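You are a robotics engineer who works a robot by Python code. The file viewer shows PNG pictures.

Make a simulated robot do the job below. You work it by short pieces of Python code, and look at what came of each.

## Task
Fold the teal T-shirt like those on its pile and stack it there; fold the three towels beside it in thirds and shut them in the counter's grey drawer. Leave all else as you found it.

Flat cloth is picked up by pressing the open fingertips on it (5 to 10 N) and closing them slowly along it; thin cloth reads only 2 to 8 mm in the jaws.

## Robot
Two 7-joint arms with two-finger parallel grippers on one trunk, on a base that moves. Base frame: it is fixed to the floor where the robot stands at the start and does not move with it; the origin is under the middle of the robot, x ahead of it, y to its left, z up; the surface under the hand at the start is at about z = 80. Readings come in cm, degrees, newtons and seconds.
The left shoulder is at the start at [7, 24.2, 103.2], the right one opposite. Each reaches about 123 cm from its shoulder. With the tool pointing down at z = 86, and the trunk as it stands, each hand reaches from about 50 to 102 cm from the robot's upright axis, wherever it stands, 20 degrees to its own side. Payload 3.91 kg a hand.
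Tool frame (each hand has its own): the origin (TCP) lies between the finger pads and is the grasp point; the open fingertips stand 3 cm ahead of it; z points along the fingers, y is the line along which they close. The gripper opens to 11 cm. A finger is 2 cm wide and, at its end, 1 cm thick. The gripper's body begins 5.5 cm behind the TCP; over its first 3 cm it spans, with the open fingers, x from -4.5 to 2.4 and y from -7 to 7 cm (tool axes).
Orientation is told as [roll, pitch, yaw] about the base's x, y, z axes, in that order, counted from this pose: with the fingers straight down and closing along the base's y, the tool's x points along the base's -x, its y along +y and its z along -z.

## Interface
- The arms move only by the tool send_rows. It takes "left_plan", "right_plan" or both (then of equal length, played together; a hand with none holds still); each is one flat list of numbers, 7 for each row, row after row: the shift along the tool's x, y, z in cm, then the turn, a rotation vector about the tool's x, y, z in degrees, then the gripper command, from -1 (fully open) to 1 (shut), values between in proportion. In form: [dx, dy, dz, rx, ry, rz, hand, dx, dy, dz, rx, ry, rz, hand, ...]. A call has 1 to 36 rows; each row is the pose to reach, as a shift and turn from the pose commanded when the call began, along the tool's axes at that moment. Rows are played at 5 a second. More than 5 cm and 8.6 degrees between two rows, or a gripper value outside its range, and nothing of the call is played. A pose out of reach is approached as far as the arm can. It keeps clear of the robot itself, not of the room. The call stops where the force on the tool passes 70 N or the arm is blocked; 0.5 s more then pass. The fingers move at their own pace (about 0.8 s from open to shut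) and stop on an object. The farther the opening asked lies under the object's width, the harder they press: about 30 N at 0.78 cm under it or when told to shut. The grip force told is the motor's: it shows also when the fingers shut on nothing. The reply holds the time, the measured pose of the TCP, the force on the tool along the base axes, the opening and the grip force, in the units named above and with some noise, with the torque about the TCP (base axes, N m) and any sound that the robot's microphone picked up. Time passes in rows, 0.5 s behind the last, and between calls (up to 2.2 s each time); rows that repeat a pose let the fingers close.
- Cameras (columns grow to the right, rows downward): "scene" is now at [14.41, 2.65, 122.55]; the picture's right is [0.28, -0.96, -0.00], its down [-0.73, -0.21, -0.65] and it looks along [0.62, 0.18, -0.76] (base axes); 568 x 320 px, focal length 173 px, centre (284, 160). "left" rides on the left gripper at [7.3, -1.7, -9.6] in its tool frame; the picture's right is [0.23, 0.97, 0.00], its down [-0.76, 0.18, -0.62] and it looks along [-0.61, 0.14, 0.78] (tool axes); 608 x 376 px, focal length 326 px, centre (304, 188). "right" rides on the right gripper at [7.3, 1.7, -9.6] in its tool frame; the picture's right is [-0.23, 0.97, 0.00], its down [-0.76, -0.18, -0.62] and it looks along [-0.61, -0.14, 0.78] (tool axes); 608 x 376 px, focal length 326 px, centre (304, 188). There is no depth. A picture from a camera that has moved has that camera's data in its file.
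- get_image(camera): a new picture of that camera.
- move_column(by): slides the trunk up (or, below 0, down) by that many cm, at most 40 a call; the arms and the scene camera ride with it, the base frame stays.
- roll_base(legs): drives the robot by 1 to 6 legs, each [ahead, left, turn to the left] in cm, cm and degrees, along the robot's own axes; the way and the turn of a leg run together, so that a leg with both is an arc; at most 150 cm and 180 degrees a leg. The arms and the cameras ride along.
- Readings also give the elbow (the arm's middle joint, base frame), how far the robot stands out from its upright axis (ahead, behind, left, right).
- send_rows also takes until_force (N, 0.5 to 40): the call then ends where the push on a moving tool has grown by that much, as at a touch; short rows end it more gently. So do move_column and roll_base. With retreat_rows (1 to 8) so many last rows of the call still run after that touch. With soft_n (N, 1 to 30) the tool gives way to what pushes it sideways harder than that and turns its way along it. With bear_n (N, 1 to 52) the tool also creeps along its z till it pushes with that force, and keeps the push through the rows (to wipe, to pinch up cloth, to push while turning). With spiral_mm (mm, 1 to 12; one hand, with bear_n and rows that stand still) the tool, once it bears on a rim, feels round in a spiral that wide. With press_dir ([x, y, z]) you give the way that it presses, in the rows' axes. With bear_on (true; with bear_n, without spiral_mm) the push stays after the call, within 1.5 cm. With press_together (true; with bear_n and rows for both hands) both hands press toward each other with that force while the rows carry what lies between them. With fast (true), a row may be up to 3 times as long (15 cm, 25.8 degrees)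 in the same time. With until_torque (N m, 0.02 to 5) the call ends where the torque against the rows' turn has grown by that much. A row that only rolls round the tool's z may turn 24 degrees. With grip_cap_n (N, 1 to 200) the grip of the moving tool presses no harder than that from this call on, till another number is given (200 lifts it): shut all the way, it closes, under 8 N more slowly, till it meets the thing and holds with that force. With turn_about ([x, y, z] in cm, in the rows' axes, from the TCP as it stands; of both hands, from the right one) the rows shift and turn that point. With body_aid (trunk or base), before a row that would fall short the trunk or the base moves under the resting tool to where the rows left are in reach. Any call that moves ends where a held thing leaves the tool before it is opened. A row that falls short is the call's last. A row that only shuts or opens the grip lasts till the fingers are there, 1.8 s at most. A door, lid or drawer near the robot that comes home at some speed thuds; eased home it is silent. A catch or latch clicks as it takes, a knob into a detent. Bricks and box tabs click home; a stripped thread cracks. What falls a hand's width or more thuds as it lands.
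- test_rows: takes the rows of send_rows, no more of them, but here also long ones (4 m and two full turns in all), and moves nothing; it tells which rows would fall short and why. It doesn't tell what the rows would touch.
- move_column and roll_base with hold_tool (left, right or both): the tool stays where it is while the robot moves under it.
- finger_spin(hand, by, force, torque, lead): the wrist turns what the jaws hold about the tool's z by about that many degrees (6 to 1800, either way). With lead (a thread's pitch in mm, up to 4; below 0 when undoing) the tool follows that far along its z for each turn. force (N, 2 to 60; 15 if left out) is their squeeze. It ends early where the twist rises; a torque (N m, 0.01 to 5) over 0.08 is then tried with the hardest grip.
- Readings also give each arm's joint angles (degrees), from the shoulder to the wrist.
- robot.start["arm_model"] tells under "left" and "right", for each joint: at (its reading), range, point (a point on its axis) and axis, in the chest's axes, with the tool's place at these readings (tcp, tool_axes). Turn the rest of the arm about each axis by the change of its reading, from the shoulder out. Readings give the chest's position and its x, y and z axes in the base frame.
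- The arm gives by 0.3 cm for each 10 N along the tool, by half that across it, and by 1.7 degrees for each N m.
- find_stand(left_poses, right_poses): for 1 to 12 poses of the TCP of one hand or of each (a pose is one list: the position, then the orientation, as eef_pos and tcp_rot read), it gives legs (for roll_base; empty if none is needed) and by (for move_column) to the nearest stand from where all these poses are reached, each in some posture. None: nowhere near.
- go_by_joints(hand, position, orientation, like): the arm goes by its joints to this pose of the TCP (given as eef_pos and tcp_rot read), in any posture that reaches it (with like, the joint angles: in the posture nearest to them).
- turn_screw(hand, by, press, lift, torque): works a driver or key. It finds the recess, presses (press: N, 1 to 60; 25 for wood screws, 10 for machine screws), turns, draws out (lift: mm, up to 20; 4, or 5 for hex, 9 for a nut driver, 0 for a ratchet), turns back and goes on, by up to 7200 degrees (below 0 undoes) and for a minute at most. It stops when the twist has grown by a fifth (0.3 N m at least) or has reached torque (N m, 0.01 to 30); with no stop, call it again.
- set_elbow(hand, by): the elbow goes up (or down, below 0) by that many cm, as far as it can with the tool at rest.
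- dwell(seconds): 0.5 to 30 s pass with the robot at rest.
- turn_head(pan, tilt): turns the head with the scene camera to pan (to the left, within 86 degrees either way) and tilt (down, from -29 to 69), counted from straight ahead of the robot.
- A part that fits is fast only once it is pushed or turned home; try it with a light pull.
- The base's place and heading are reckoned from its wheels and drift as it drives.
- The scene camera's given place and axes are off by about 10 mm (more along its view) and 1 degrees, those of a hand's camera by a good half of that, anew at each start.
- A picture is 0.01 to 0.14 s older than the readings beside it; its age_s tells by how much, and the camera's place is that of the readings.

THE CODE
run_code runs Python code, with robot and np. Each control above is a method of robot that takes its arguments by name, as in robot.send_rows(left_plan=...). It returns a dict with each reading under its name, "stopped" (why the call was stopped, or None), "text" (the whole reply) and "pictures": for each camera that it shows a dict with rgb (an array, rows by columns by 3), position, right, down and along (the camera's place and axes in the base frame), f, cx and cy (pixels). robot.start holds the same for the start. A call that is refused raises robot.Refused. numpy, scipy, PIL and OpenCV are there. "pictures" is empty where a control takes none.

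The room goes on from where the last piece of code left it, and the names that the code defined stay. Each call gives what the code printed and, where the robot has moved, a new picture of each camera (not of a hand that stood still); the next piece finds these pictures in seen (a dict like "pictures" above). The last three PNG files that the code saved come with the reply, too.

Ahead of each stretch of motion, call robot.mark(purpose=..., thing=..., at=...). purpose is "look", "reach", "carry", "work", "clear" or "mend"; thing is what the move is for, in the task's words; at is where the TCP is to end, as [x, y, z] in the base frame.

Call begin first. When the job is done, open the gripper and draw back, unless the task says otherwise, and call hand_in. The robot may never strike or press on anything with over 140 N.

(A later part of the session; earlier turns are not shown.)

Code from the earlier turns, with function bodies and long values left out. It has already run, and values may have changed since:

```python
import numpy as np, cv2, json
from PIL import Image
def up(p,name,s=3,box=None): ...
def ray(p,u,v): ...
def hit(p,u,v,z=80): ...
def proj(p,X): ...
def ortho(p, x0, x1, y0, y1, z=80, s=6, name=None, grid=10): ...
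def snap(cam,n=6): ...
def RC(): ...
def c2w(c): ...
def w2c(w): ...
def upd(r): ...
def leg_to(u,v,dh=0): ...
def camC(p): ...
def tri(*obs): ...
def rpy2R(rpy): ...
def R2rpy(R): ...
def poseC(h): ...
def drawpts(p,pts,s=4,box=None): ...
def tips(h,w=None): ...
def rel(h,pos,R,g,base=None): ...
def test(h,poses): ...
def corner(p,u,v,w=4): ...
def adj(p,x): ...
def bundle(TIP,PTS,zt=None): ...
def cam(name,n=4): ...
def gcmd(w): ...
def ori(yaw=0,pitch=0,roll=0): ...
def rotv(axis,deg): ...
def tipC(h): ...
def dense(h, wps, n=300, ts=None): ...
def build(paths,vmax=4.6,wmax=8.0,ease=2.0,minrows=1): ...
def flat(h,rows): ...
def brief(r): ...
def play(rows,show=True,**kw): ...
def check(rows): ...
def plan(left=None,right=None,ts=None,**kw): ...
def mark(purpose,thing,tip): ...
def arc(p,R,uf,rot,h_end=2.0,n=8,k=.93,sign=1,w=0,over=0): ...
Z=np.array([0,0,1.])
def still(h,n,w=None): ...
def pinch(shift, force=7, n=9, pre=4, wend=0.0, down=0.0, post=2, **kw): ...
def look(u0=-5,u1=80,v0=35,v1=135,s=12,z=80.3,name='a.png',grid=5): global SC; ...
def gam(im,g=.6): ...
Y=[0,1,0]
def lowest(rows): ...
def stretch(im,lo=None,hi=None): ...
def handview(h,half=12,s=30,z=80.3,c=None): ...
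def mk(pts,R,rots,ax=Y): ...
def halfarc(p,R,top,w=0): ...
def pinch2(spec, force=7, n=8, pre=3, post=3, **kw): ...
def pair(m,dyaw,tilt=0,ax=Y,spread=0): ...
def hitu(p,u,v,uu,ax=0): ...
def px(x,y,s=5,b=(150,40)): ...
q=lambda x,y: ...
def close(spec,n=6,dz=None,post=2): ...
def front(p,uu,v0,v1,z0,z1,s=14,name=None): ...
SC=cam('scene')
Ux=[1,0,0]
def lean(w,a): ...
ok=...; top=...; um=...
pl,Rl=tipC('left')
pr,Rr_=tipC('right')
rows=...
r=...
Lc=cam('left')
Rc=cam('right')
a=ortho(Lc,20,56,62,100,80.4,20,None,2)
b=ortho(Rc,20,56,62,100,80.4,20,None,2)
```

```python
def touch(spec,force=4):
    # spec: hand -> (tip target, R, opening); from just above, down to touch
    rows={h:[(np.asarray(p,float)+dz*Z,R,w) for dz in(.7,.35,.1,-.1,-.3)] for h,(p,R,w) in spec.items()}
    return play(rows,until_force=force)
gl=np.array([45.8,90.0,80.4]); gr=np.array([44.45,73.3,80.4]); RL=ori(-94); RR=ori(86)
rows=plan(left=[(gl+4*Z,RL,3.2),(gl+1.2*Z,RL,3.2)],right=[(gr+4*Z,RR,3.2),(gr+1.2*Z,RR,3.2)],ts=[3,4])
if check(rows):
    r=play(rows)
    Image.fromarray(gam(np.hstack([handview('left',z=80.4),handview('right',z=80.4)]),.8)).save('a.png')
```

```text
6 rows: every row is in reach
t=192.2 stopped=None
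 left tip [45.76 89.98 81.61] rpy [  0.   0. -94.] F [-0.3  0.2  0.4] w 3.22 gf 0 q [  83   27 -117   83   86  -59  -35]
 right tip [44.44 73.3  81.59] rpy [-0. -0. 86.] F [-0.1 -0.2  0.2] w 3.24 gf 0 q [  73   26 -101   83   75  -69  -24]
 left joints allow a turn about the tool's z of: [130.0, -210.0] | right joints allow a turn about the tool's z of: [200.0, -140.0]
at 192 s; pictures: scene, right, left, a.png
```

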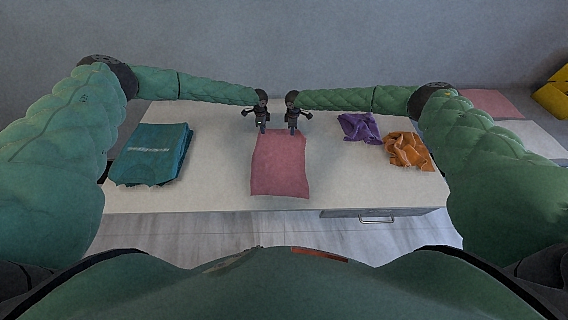

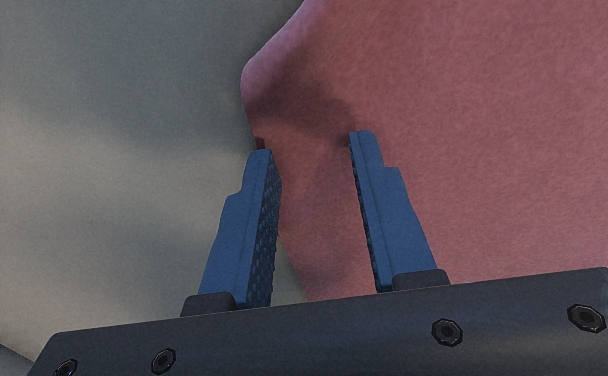

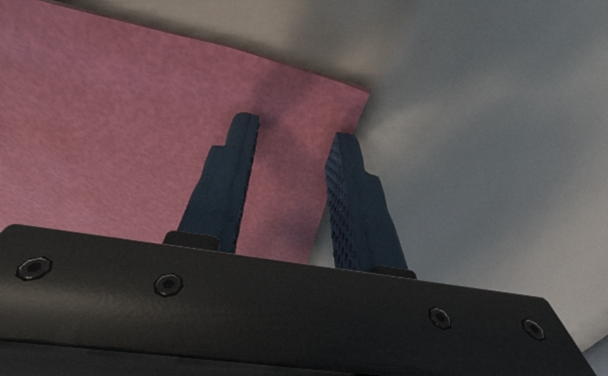

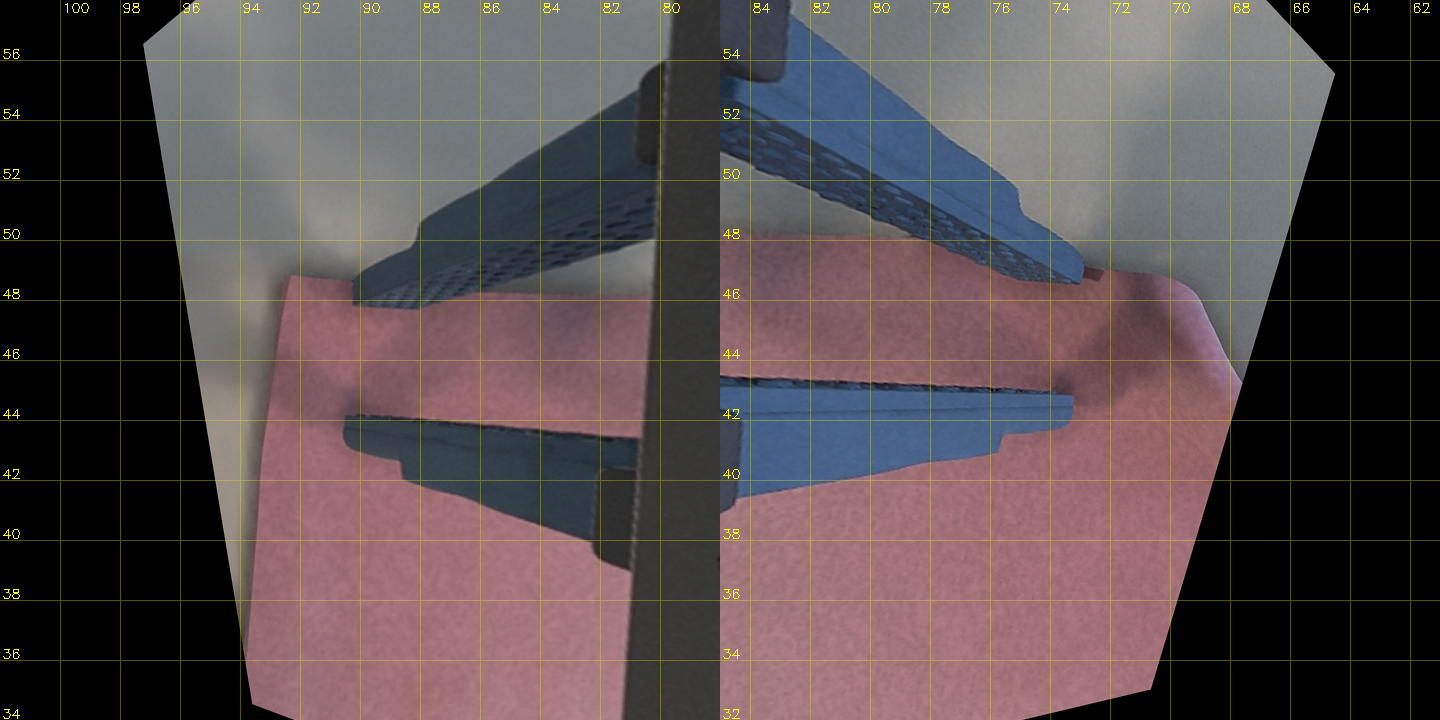

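```python
r=pinch2({'left':(gl+[-.1,0,0],3.2,-1),'right':(gr+[-.1,0,0],3.2,1)},force=7,n=5,pre=2,post=2)
```

```text
t=199.1 stopped=None
 left tip [44.5  90.03 80.39] rpy [  0.  -0. -94.] F [-0.1  0.4  6.6] w 0.60 gf 4 q [  81   28 -116   84   84  -59  -35]
 right tip [42.98 73.37 80.4 ] rpy [-0. -0. 86.] F [ 1.3 -0.4  7.2] w 0.64 gf 4 q [  72   26 -101   84   74  -69  -23]
 left joints allow a turn about the tool's z of: [130.0, -210.0] | right joints allow a turn about the tool's z of: [200.0, -150.0]
at 199 s; pictures: scene, right, left
```

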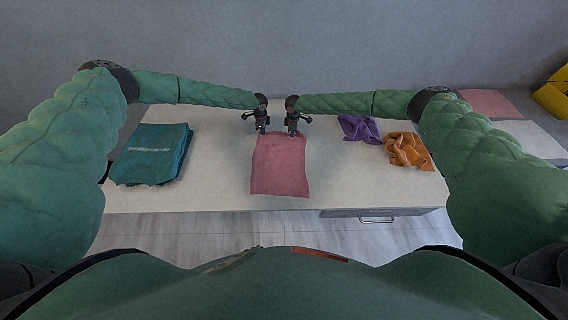

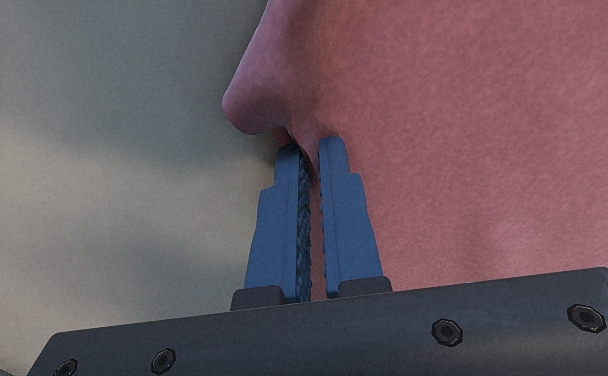

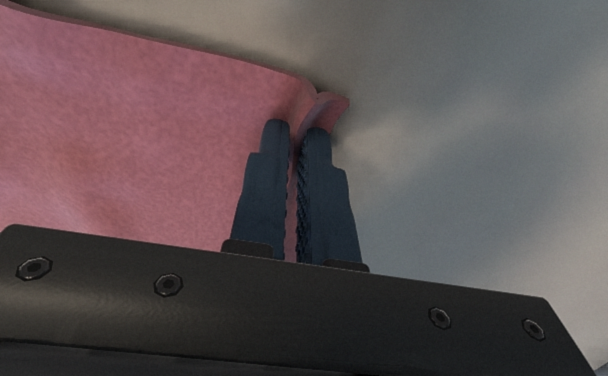

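```python
def foldarc(h,d,travel,top,hend=2.8,hmax=None):
    p,R=tipC(h); d=np.asarray(d,float); d/=np.linalg.norm(d); ax=np.cross(Z,d)
    hm=hmax or travel*.42
    prof=[(.13,.58,.12),(.46,1,.5),(.79,.8,.88),(1,None,1)]
    return [(np.r_[(p+d*travel*s)[:2],80+(hm*z if z else hend)],rotv(ax,top*a)@R,0) for s,z,a in prof]
d=[-0.9986,0.052,0]
mark('work','pink towel',[28.3,90.8,82.8])
rows=plan(left=foldarc('left',d,16.2,58),right=foldarc('right',d,16.1,58),ts=[1,2,3,3.8],vmax=3)
print(lowest(rows))
if check(rows): r=play(rows)
look(-5,60,45,115,15,81,'b.png'); up(SC,'a.png',8,(210,100,350,220))
```

```text
{'left': np.float64(82.1), 'right': np.float64(82.1)}
11 rows: every row is in reach
t=201.9 stopped=None
 left tip [28.12 90.94 82.49] rpy [ 58.   1. -93.] F [0.6 0.5 1.7] w 0.40 gf 30 q [  70   39 -123  119  -12  -77   25]
 right tip [26.83 74.17 82.62] rpy [-58.  -1.  87.] F [-0.   0.4  0.4] w 0.40 gf 30 q [  64   31 -116  117   -7  -89   26]
 left joints allow a turn about the tool's z of: [220.0, -250.0] | right joints allow a turn about the tool's z of: [230.0, -230.0]
at 202 s; pictures: scene, right, left, b.png, a.png
```

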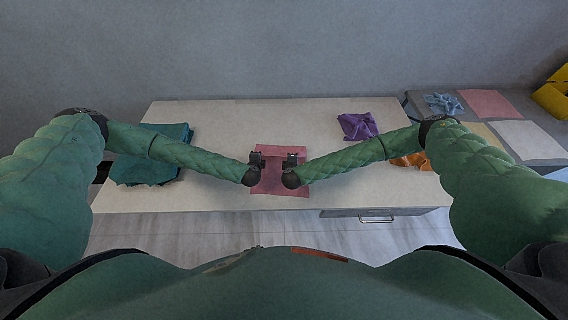

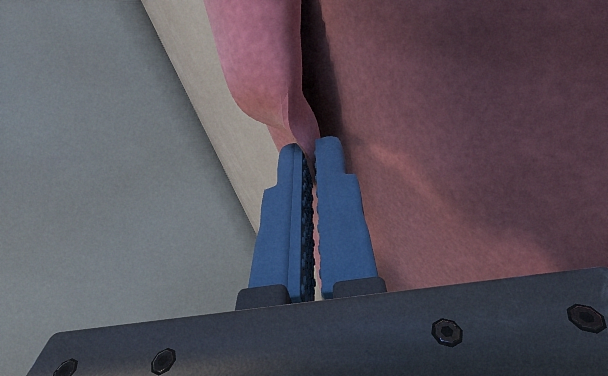

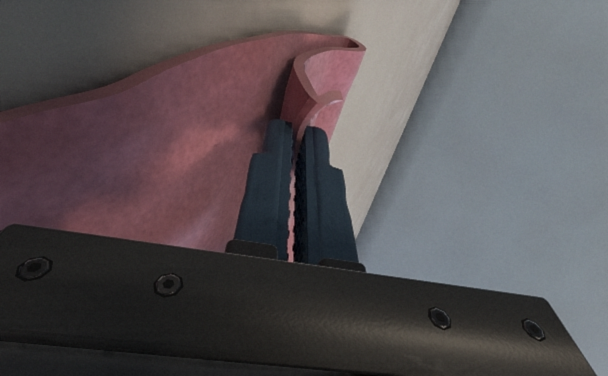

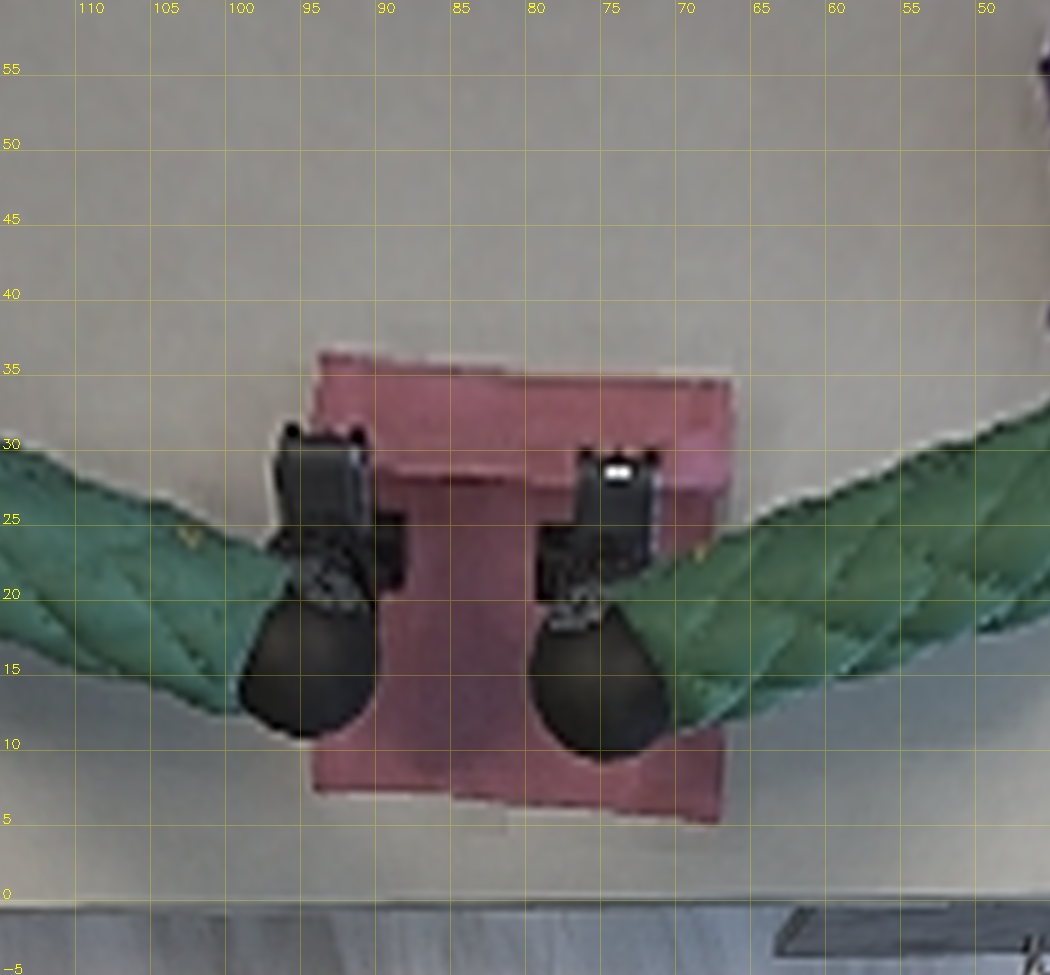

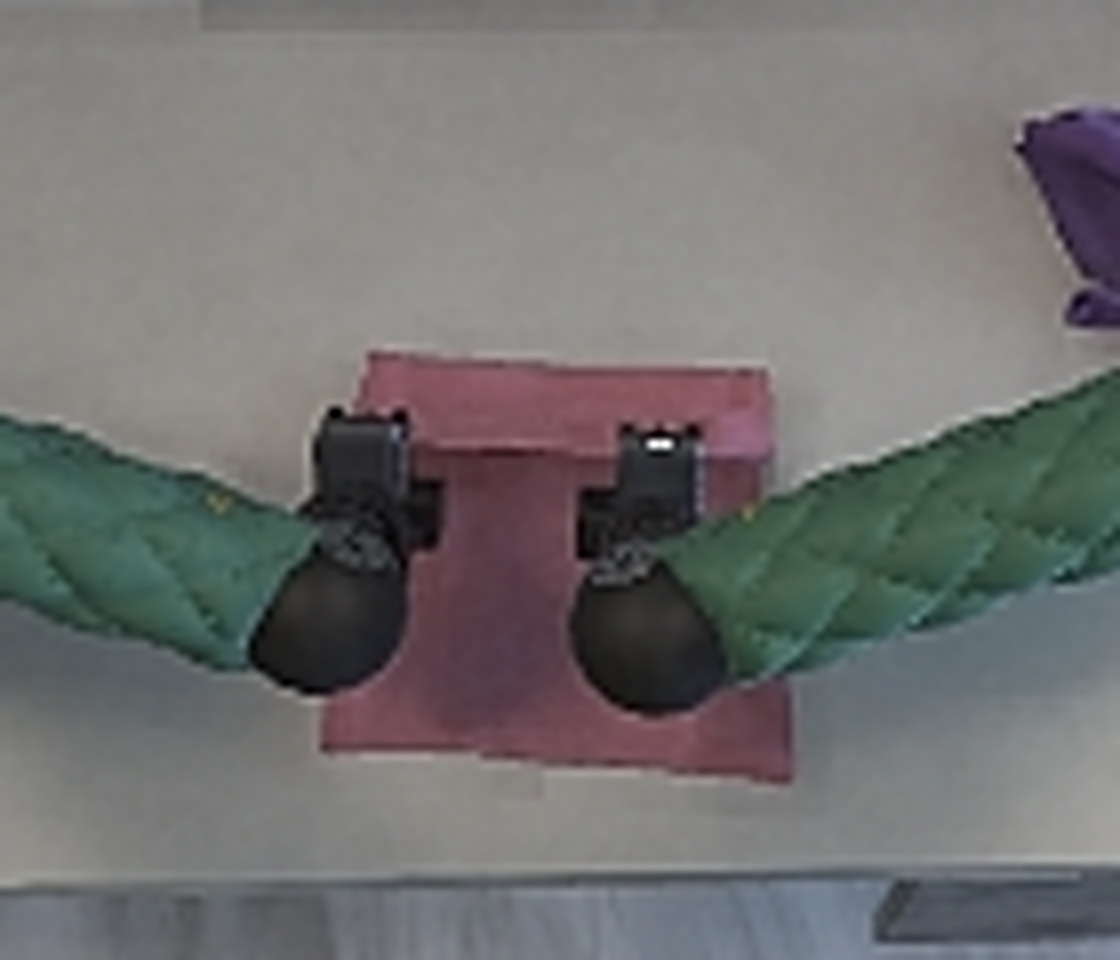

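```python
pl,Rl=tipC('left'); pr,Rr_=tipC('right'); d=np.array(d)
mark('clear','pink towel',[22,91,92])
def relpath(p,R,d,end,Rend,pull=1.2,w=3.2):
    ax=np.cross(Z,d)
    return [(p+d*pull+.2*Z,R,0),(p+d*(pull+.6)+.5*Z,R,3),(p+d*(pull+6)+1.0*Z,rotv(ax,-10)@R,w),(end,Rend,w)]
rows=plan(left=relpath(pl,Rl,d,[21,91,92],RL),right=relpath(pr,Rr_,d,[20,72,92],RR),ts=[1,2,3,6],ease=4)
if check(rows): r=play(rows)
def both(u0,u1,v0,v1,z=80.8,s=20,name='a.png'):
    global Lc,Rc
    Lc=cam('left');Rc=cam('right')
    Image.fromarray(gam(np.hstack([ortho(Lc,u0,u1,v0,v1,z,s,None,2),ortho(Rc,u0,u1,v0,v1,z,s,None,2)]),.8)).save(name)
both(2,40,62,100); look(-5,60,45,115,15,80.8,'b.png');
```

```text
12 rows: every row is in reach
t=204.7 stopped=None
 left tip [20.97 91.   92.03] rpy [  0.  -0. -94.] F [-0.4  0.3  0.4] w 3.08 gf 0 q [  88   41 -118  123   71  -67   -9]
 right tip [20.04 72.07 91.98] rpy [-0.  0. 86.] F [-0.1  0.2  0.6] w 3.08 gf 0 q [  73   38 -100  122   67  -80    1]
 left joints allow a turn about the tool's z of: [170.0, -190.0] | right joints allow a turn about the tool's z of: [190.0, -180.0]
at 205 s; pictures: scene, right, left, a.png, b.png
```

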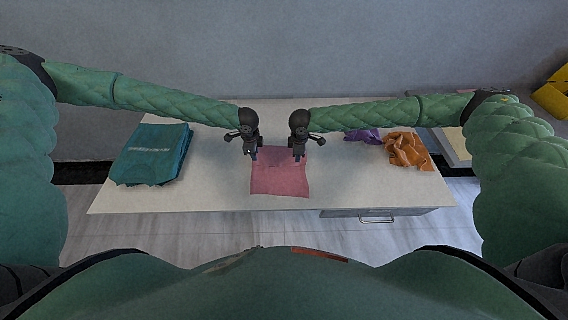

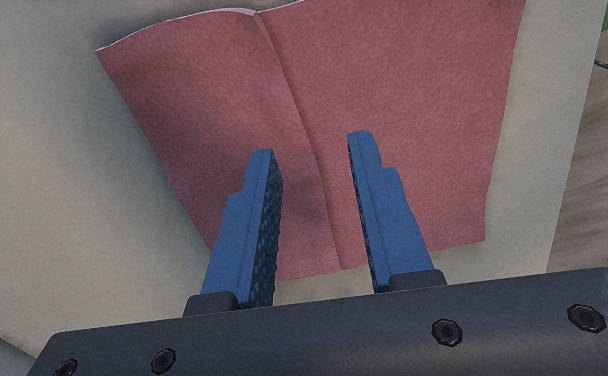

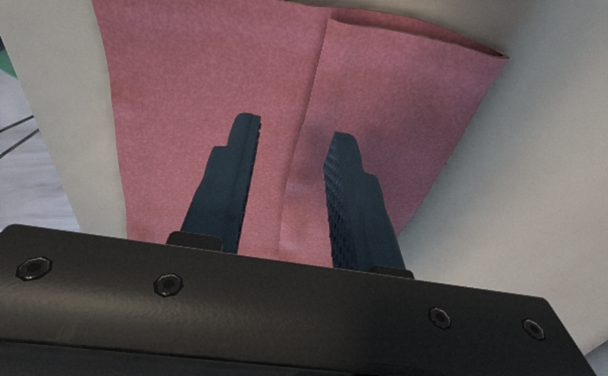

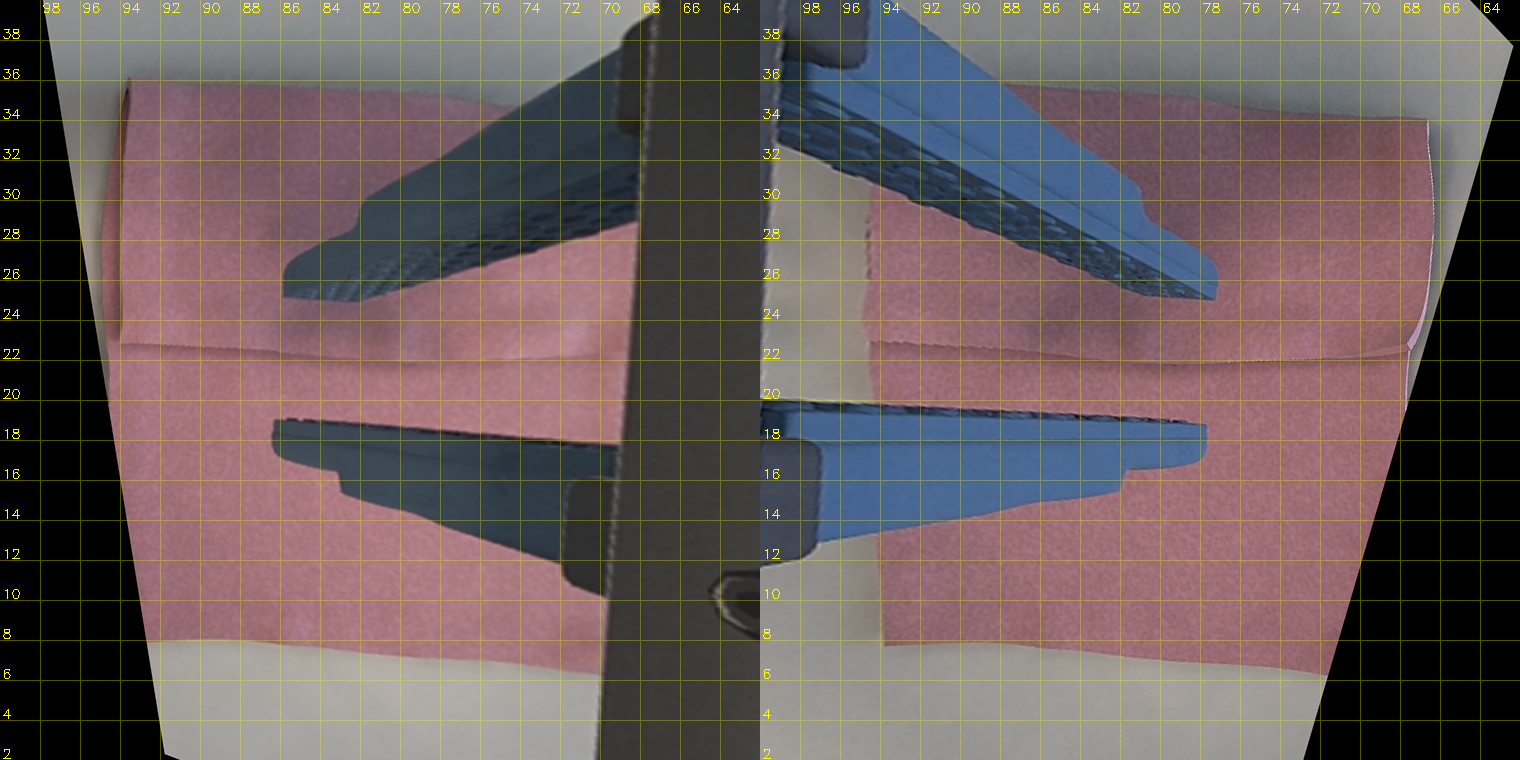

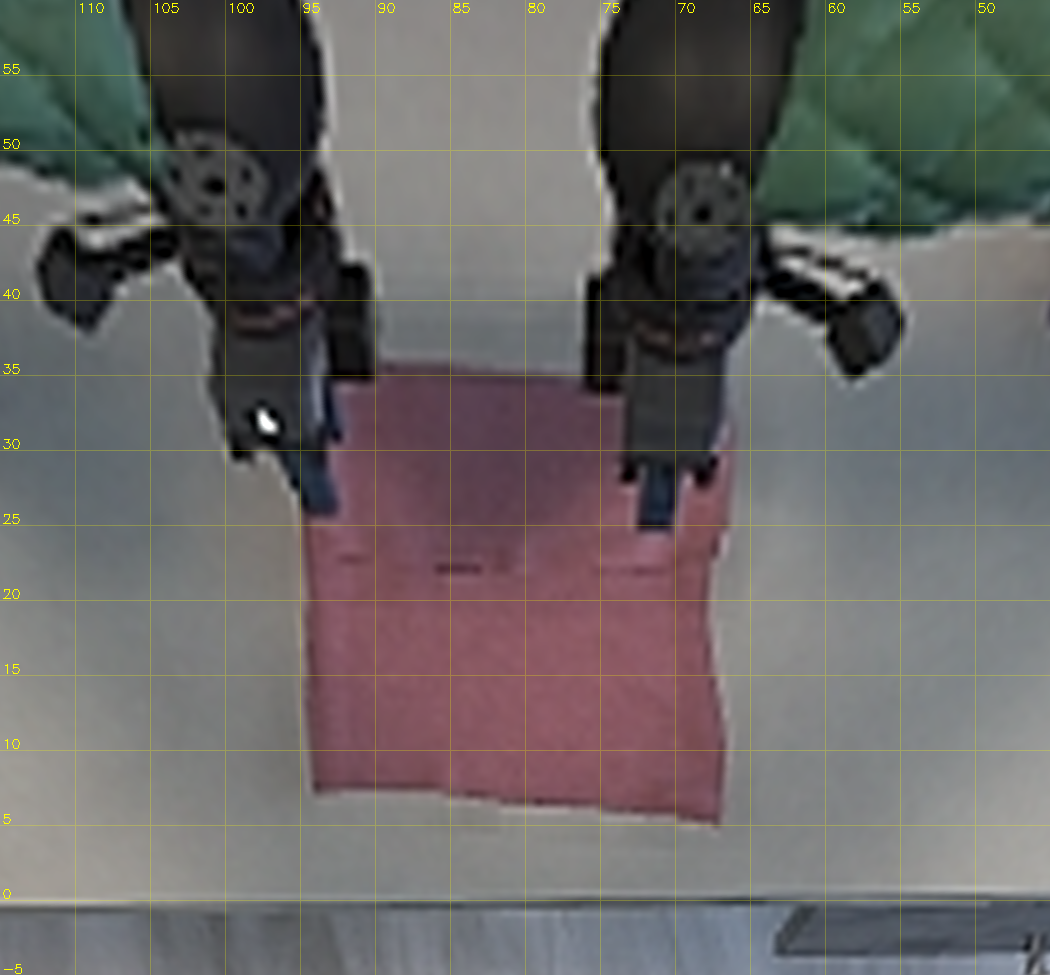

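```python
gl=np.array([10.85,90.8,80.4]); gr=np.array([9.15,70.3,80.4])
mark('reach','pink towel',gl)
rows=plan(left=[(gl+4.5*Z,RL,3.2),(gl+1.2*Z,RL,3.2)],right=[(gr+4.5*Z,RR,3.2),(gr+1.2*Z,RR,3.2)],ts=[3,4])
if check(rows):
    r=play(rows)
    Image.fromarray(gam(np.hstack([handview('left',z=80.4),handview('right',z=80.4)]),.8)).save('a.png')
    r=pinch2({'left':(gl,3.2,1),'right':(gr,3.2,-1)},force=7,n=5,pre=2,post=2)
```

```text
6 rows: every row is in reach
t=206.3 stopped=None
 left tip [10.88 90.83 81.52] rpy [ -0.   0. -94.] F [-0.5 -0.   0.7] w 3.08 gf 0 q [  78   40 -123  126   56  -65    3]
 right tip [ 9.13 70.25 81.61] rpy [-0.  0. 86.] F [ 0.1 -0.2  0.3] w 3.08 gf 0 q [  64   40 -107  126   52  -77    8]
 left joints allow a turn about the tool's z of: [190.0, -230.0] | right joints allow a turn about the tool's z of: [220.0, -200.0]
t=213.3 stopped=None
 left tip [12.22 90.63 80.43] rpy [ -0.   0. -94.] F [-1.3 -1.   8.8] w 0.62 gf 3 q [  78   39 -123  123   56  -64    1]
 right tip [10.44 70.26 80.42] rpy [ 0. -0. 86.] F [-0.9  0.4  7.9] w 0.58 gf 4 q [  63   40 -107  124   53  -75    6]
 left joints allow a turn about the tool's z of: [180.0, -260.0] | right joints allow a turn about the tool's z of: [240.0, -200.0]
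at 213 s; pictures: scene, right, left, a.png
```

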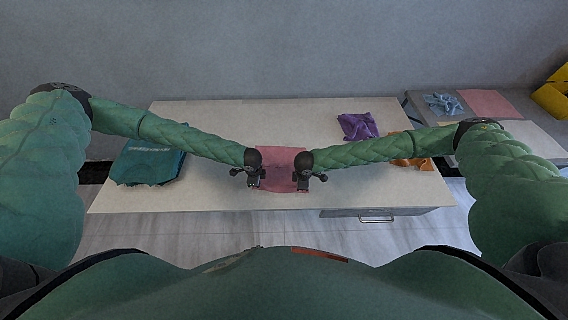

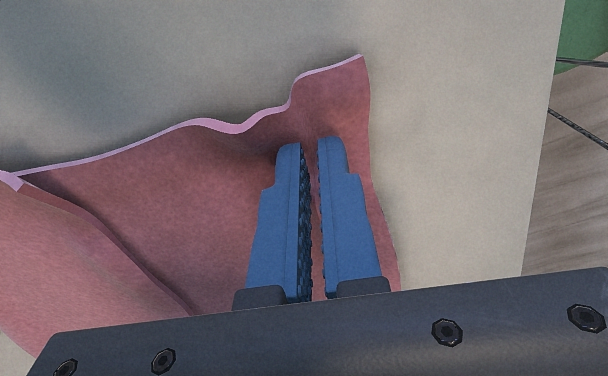

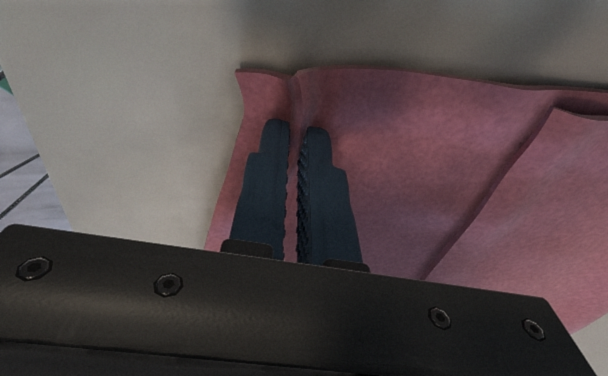

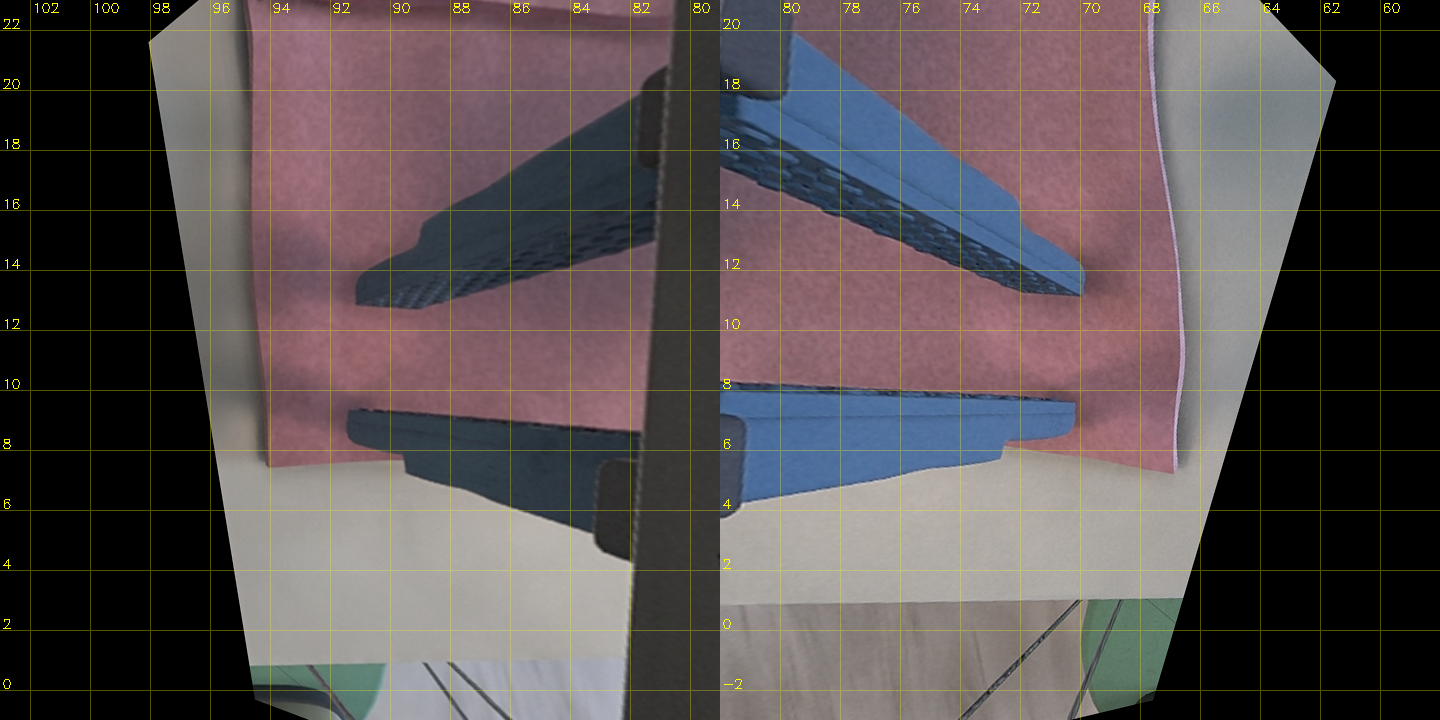

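```python
d=np.array([0.999,-0.035,0])
mark('work','pink towel',[30.4,90,83.2])
rows=plan(left=foldarc('left',d,18.2,58,3.3),right=foldarc('right',d,18.2,58,3.3),ts=[1,2,3,3.8],vmax=3)
print(lowest(rows))
if check(rows): r=play(rows)
look(-5,60,45,115,15,81,'b.png');
```

```text
{'left': np.float64(82.6), 'right': np.float64(82.5)}
11 rows: every row is in reach
t=216.7 stopped=None
 left tip [30.47 90.12 82.99] rpy [-58.  -2. -93.] F [-0.7 -2.9 -1.4] w 0.38 gf 30 q [  74   22 -113   69  125 -100  -52]
 right tip [28.69 69.55 83.04] rpy [58.  2. 86.] F [0.  0.7 0.2] w 0.22 gf 30 q [  65   25  -97   72  117 -104  -37]
 left joints allow a turn about the tool's z of: [120.0, -240.0] | right joints allow a turn about the tool's z of: [230.0, -130.0]
at 217 s; pictures: scene, right, left, b.png
```

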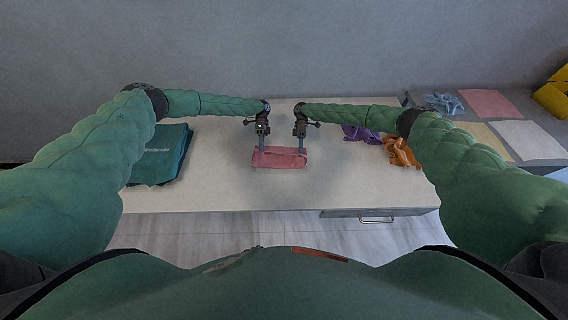

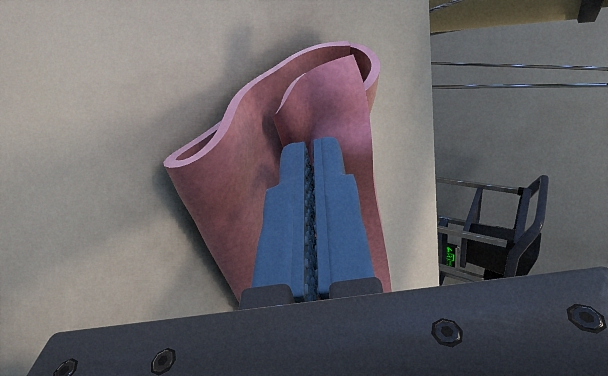

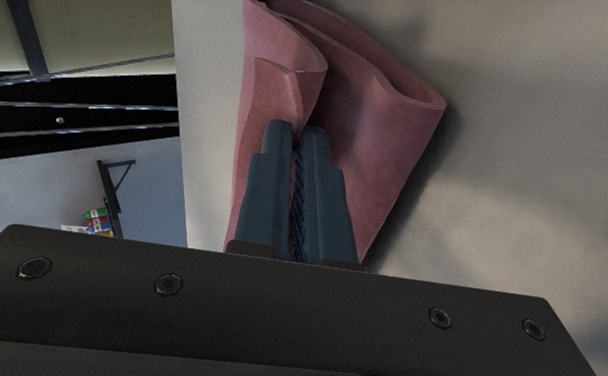

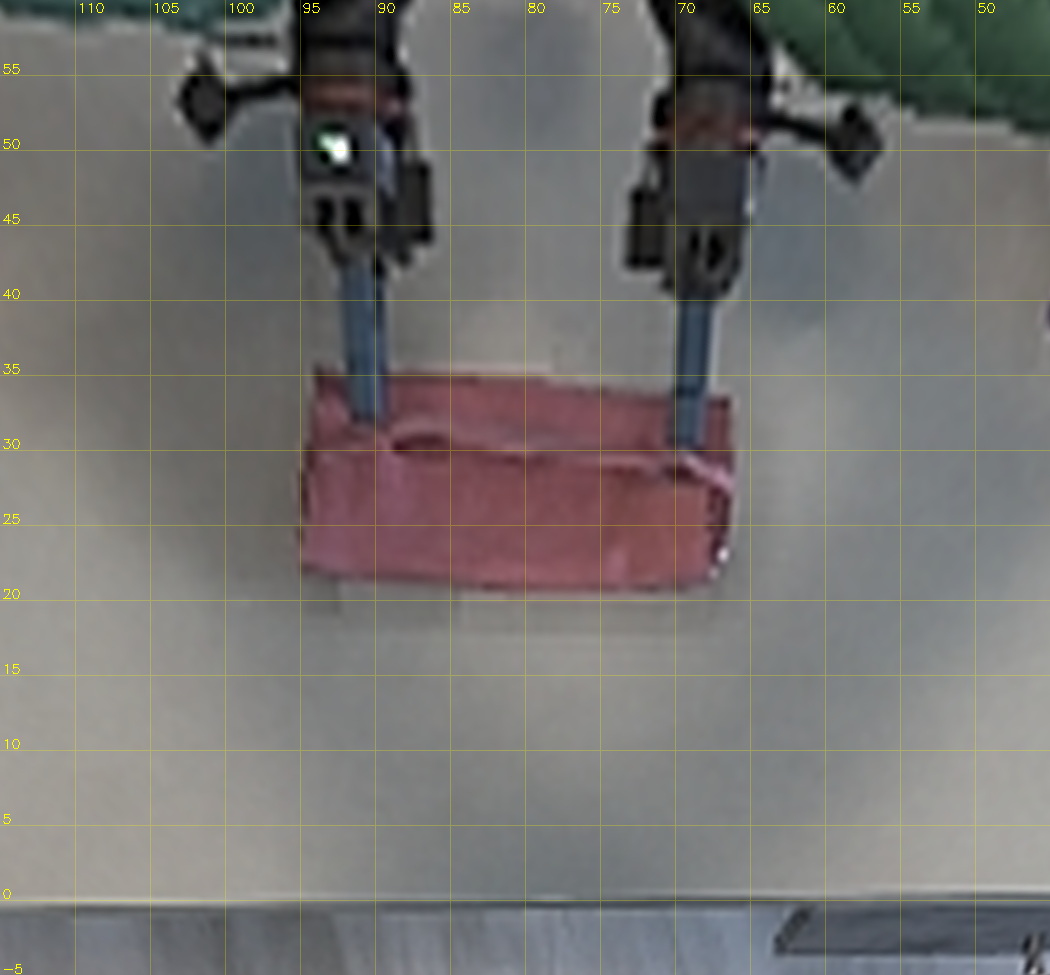

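```python
pl,Rl=tipC('left'); pr,Rr_=tipC('right')
mark('clear','pink towel',[38,92,97])
def relpath(p,R,d,end,Rend,pull=0.,w=3.2):
    ax=np.cross(Z,d); out=[(p+d*pull+.2*Z,R,0)] if pull else []
    return out+[(p+d*(pull+.4)+.5*Z,R,3),(p+d*(pull+6)+1.0*Z,rotv(ax,-10)@R,w),(end,Rend,w)]
rows=plan(left=relpath(pl,Rl,d,[34,93,98],ori(-75)),right=relpath(pr,Rr_,d,[33,66,98],ori(65)),ts=[1,2,6],ease=4)
if check(rows): r=play(rows)
both(12,46,62,100,81.3); look(-5,60,45,115,15,81.3,'b.png');
```

```text
13 rows: every row is in reach
t=220.5 stopped=None
 left tip [33.94 92.97 98.08] rpy [ -0.   0. -75.] F [-0.   0.1  0.1] w 3.08 gf 0 q [  96   39 -118  110   86  -66   -5]
 right tip [32.94 66.07 98.07] rpy [ 0. -0. 65.] F [0.2 0.1 0. ] w 3.12 gf 0 q [ 81  42 -98 111  78 -79   6]
 left joints allow a turn about the tool's z of: [160.0, -180.0] | right joints allow a turn about the tool's z of: [170.0, -170.0]
at 221 s; pictures: scene, right, left, a.png, b.png
```

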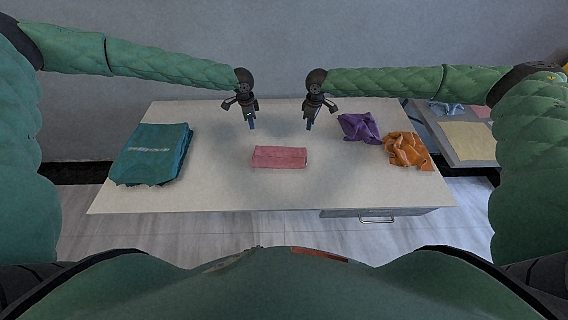

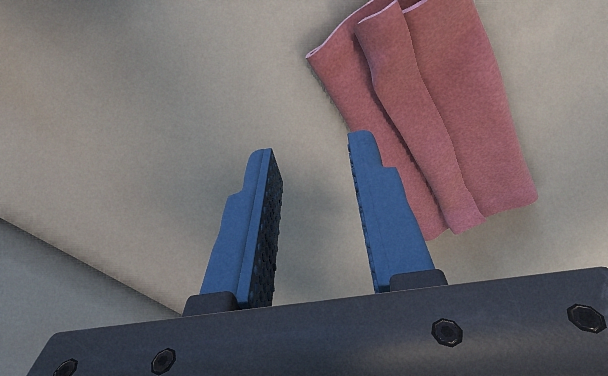

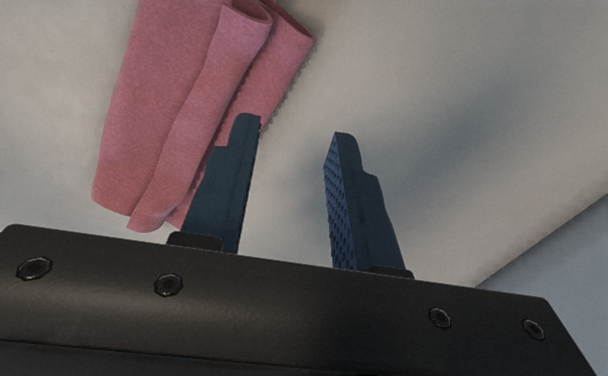

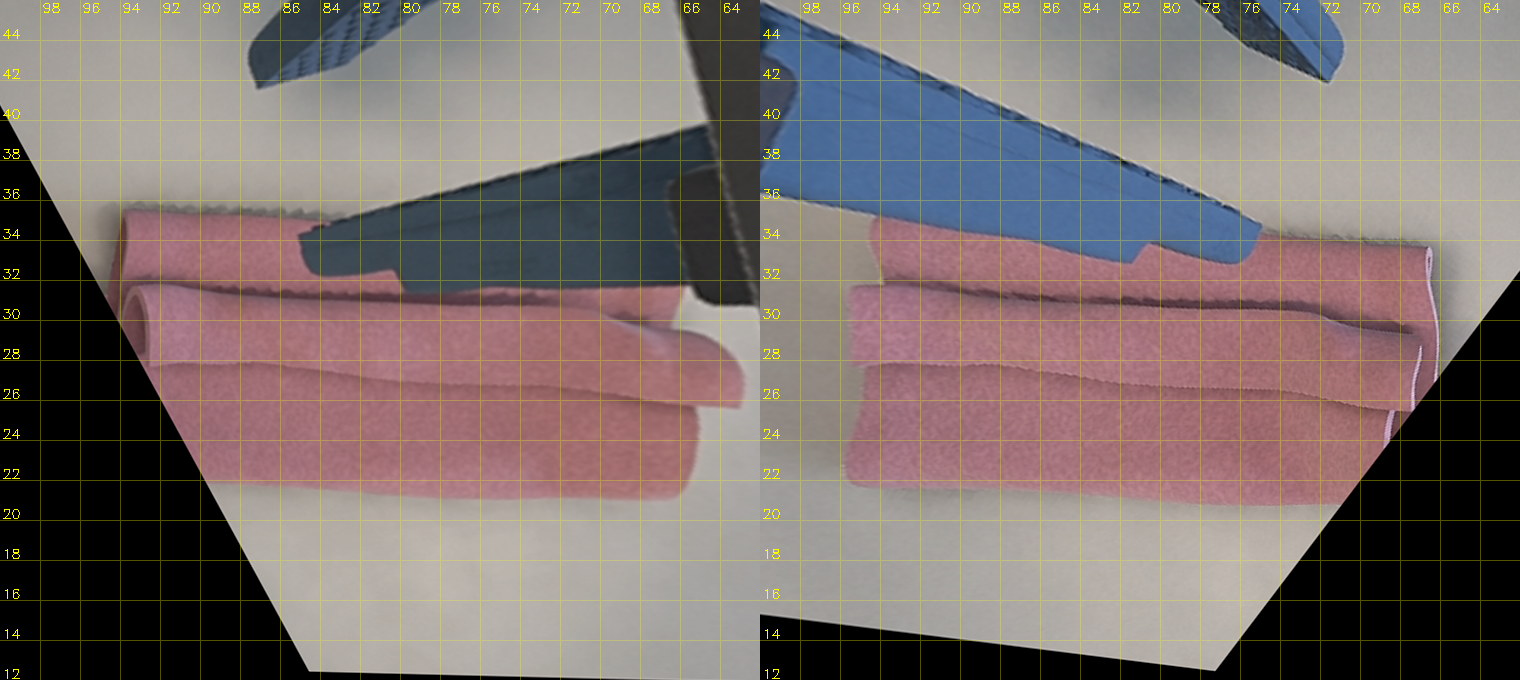

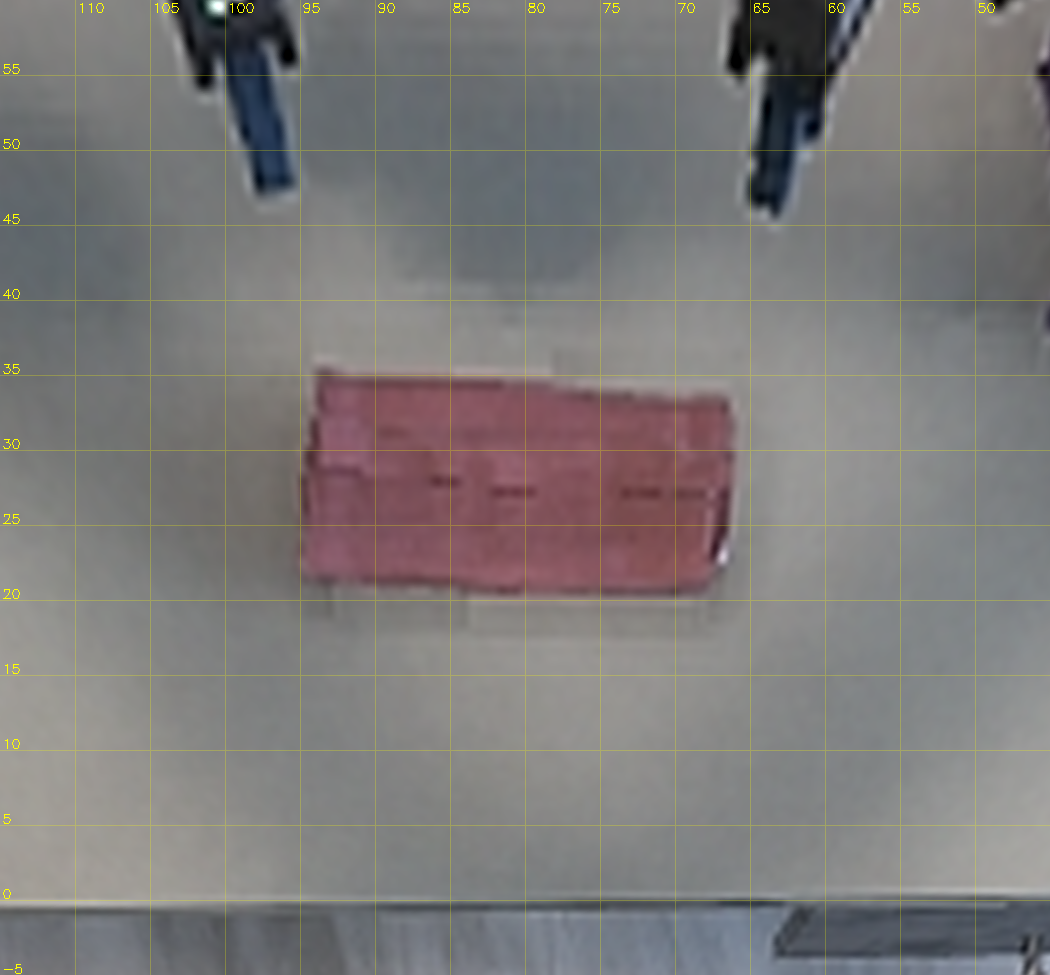

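```python
print('tail left corner',tri((Lc,222,5),(Rc,484,220)),'tail right corner',tri((Lc,127,227),(Rc,397,1)),'tail loop left',tri((Lc,268,22),(Rc,456,233)), 'far fold L',tri((Lc,314,37),(Rc,428,240)))
up(gam(Lc['rgb'],.8),'a.png',5,(160,0,340,120)); up(gam(Rc['rgb'],.8),'b.png',5,(290,0,470,120))
```

```text
tail left corner (array([27.88, 92.89, 83.05]), [0.05, 0.05]) tail right corner (array([25.95, 66.64, 84.11]), [0.17, 0.17]) tail loop left (array([31.32, 93.41, 82.73]), [0.0, 0.0]) far fold L (array([34.96, 93.95, 81.57]), [0.21, 0.21])
at 221 s; pictures: a.png, b.png
```

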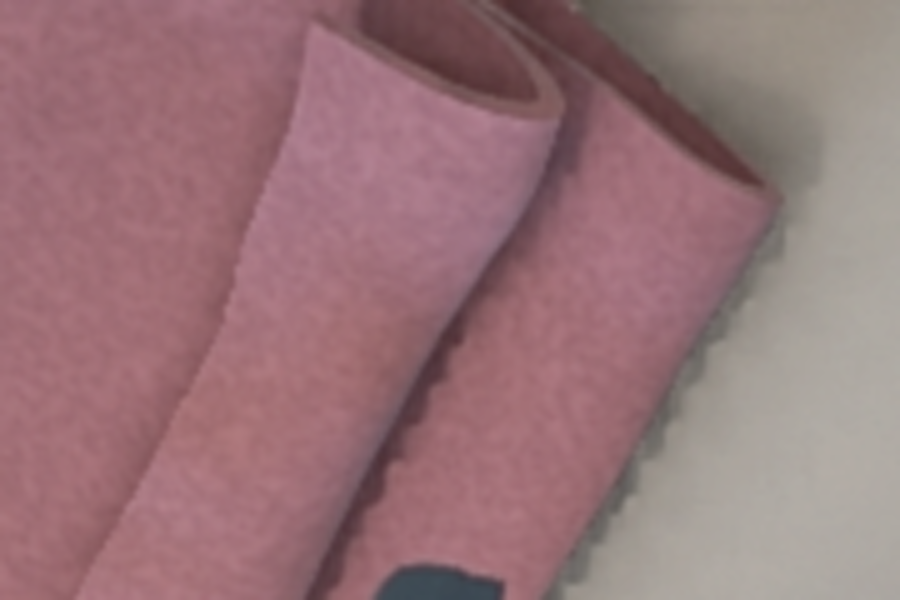

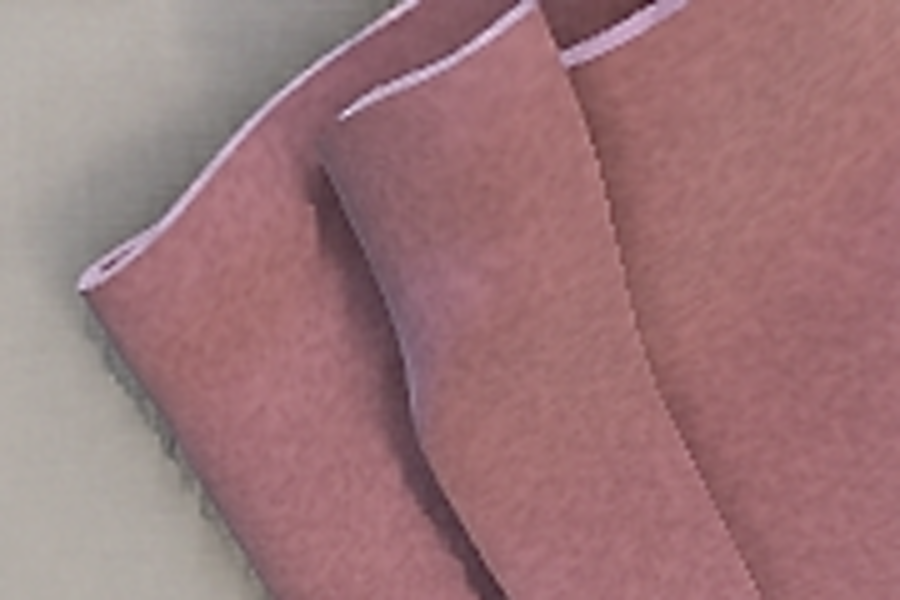

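```python
mark('work','pink towel',[37,88.5,82.1])
Ra=ori(-70); Rb=ori(60)
def stroke(p0,p1,R,end,Rend,z,w=1.4):
    p0=np.r_[p0,z];p1=np.r_[p1,z];d=(p1-p0)/np.linalg.norm(p1-p0)
    return [(p0-d*.6+3.5*Z,R,w),(p0,R,w),(p1,R,w),(p1+d*1.5+3*Z,R,w),(end,Rend,3.5)]
rows=plan(left=stroke([25,89],[36.3,88.6],Ra,[38,92,99],ori(-60),82.1),right=stroke([23.5,72],[35,71.6],Rb,[37,67,99],ori(45),82.1),ts=[4,5,9,10,14],vmax=3.2)
if check(rows): r=play(rows)
both(12,46,62,100,81.5); look(-5,60,45,115,15,81.5,'b.png');
```

```text
19 rows: every row is in reach
t=224.8 stopped=None
 left tip [38.07 91.96 98.95] rpy [  0.   0. -60.] F [-0.3  0.   0. ] w 3.50 gf 0 q [  96   37 -116  104   88  -67    6]
 right tip [37.04 66.92 99.01] rpy [-0. -0. 45.] F [ 0.3 -0.1  0.4] w 3.32 gf 0 q [ 81  39 -96 106  79 -80  23]
 left joints allow a turn about the tool's z of: [170.0, -160.0] | right joints allow a turn about the tool's z of: [150.0, -190.0]
at 225 s; pictures: scene, right, left, a.png, b.png
```

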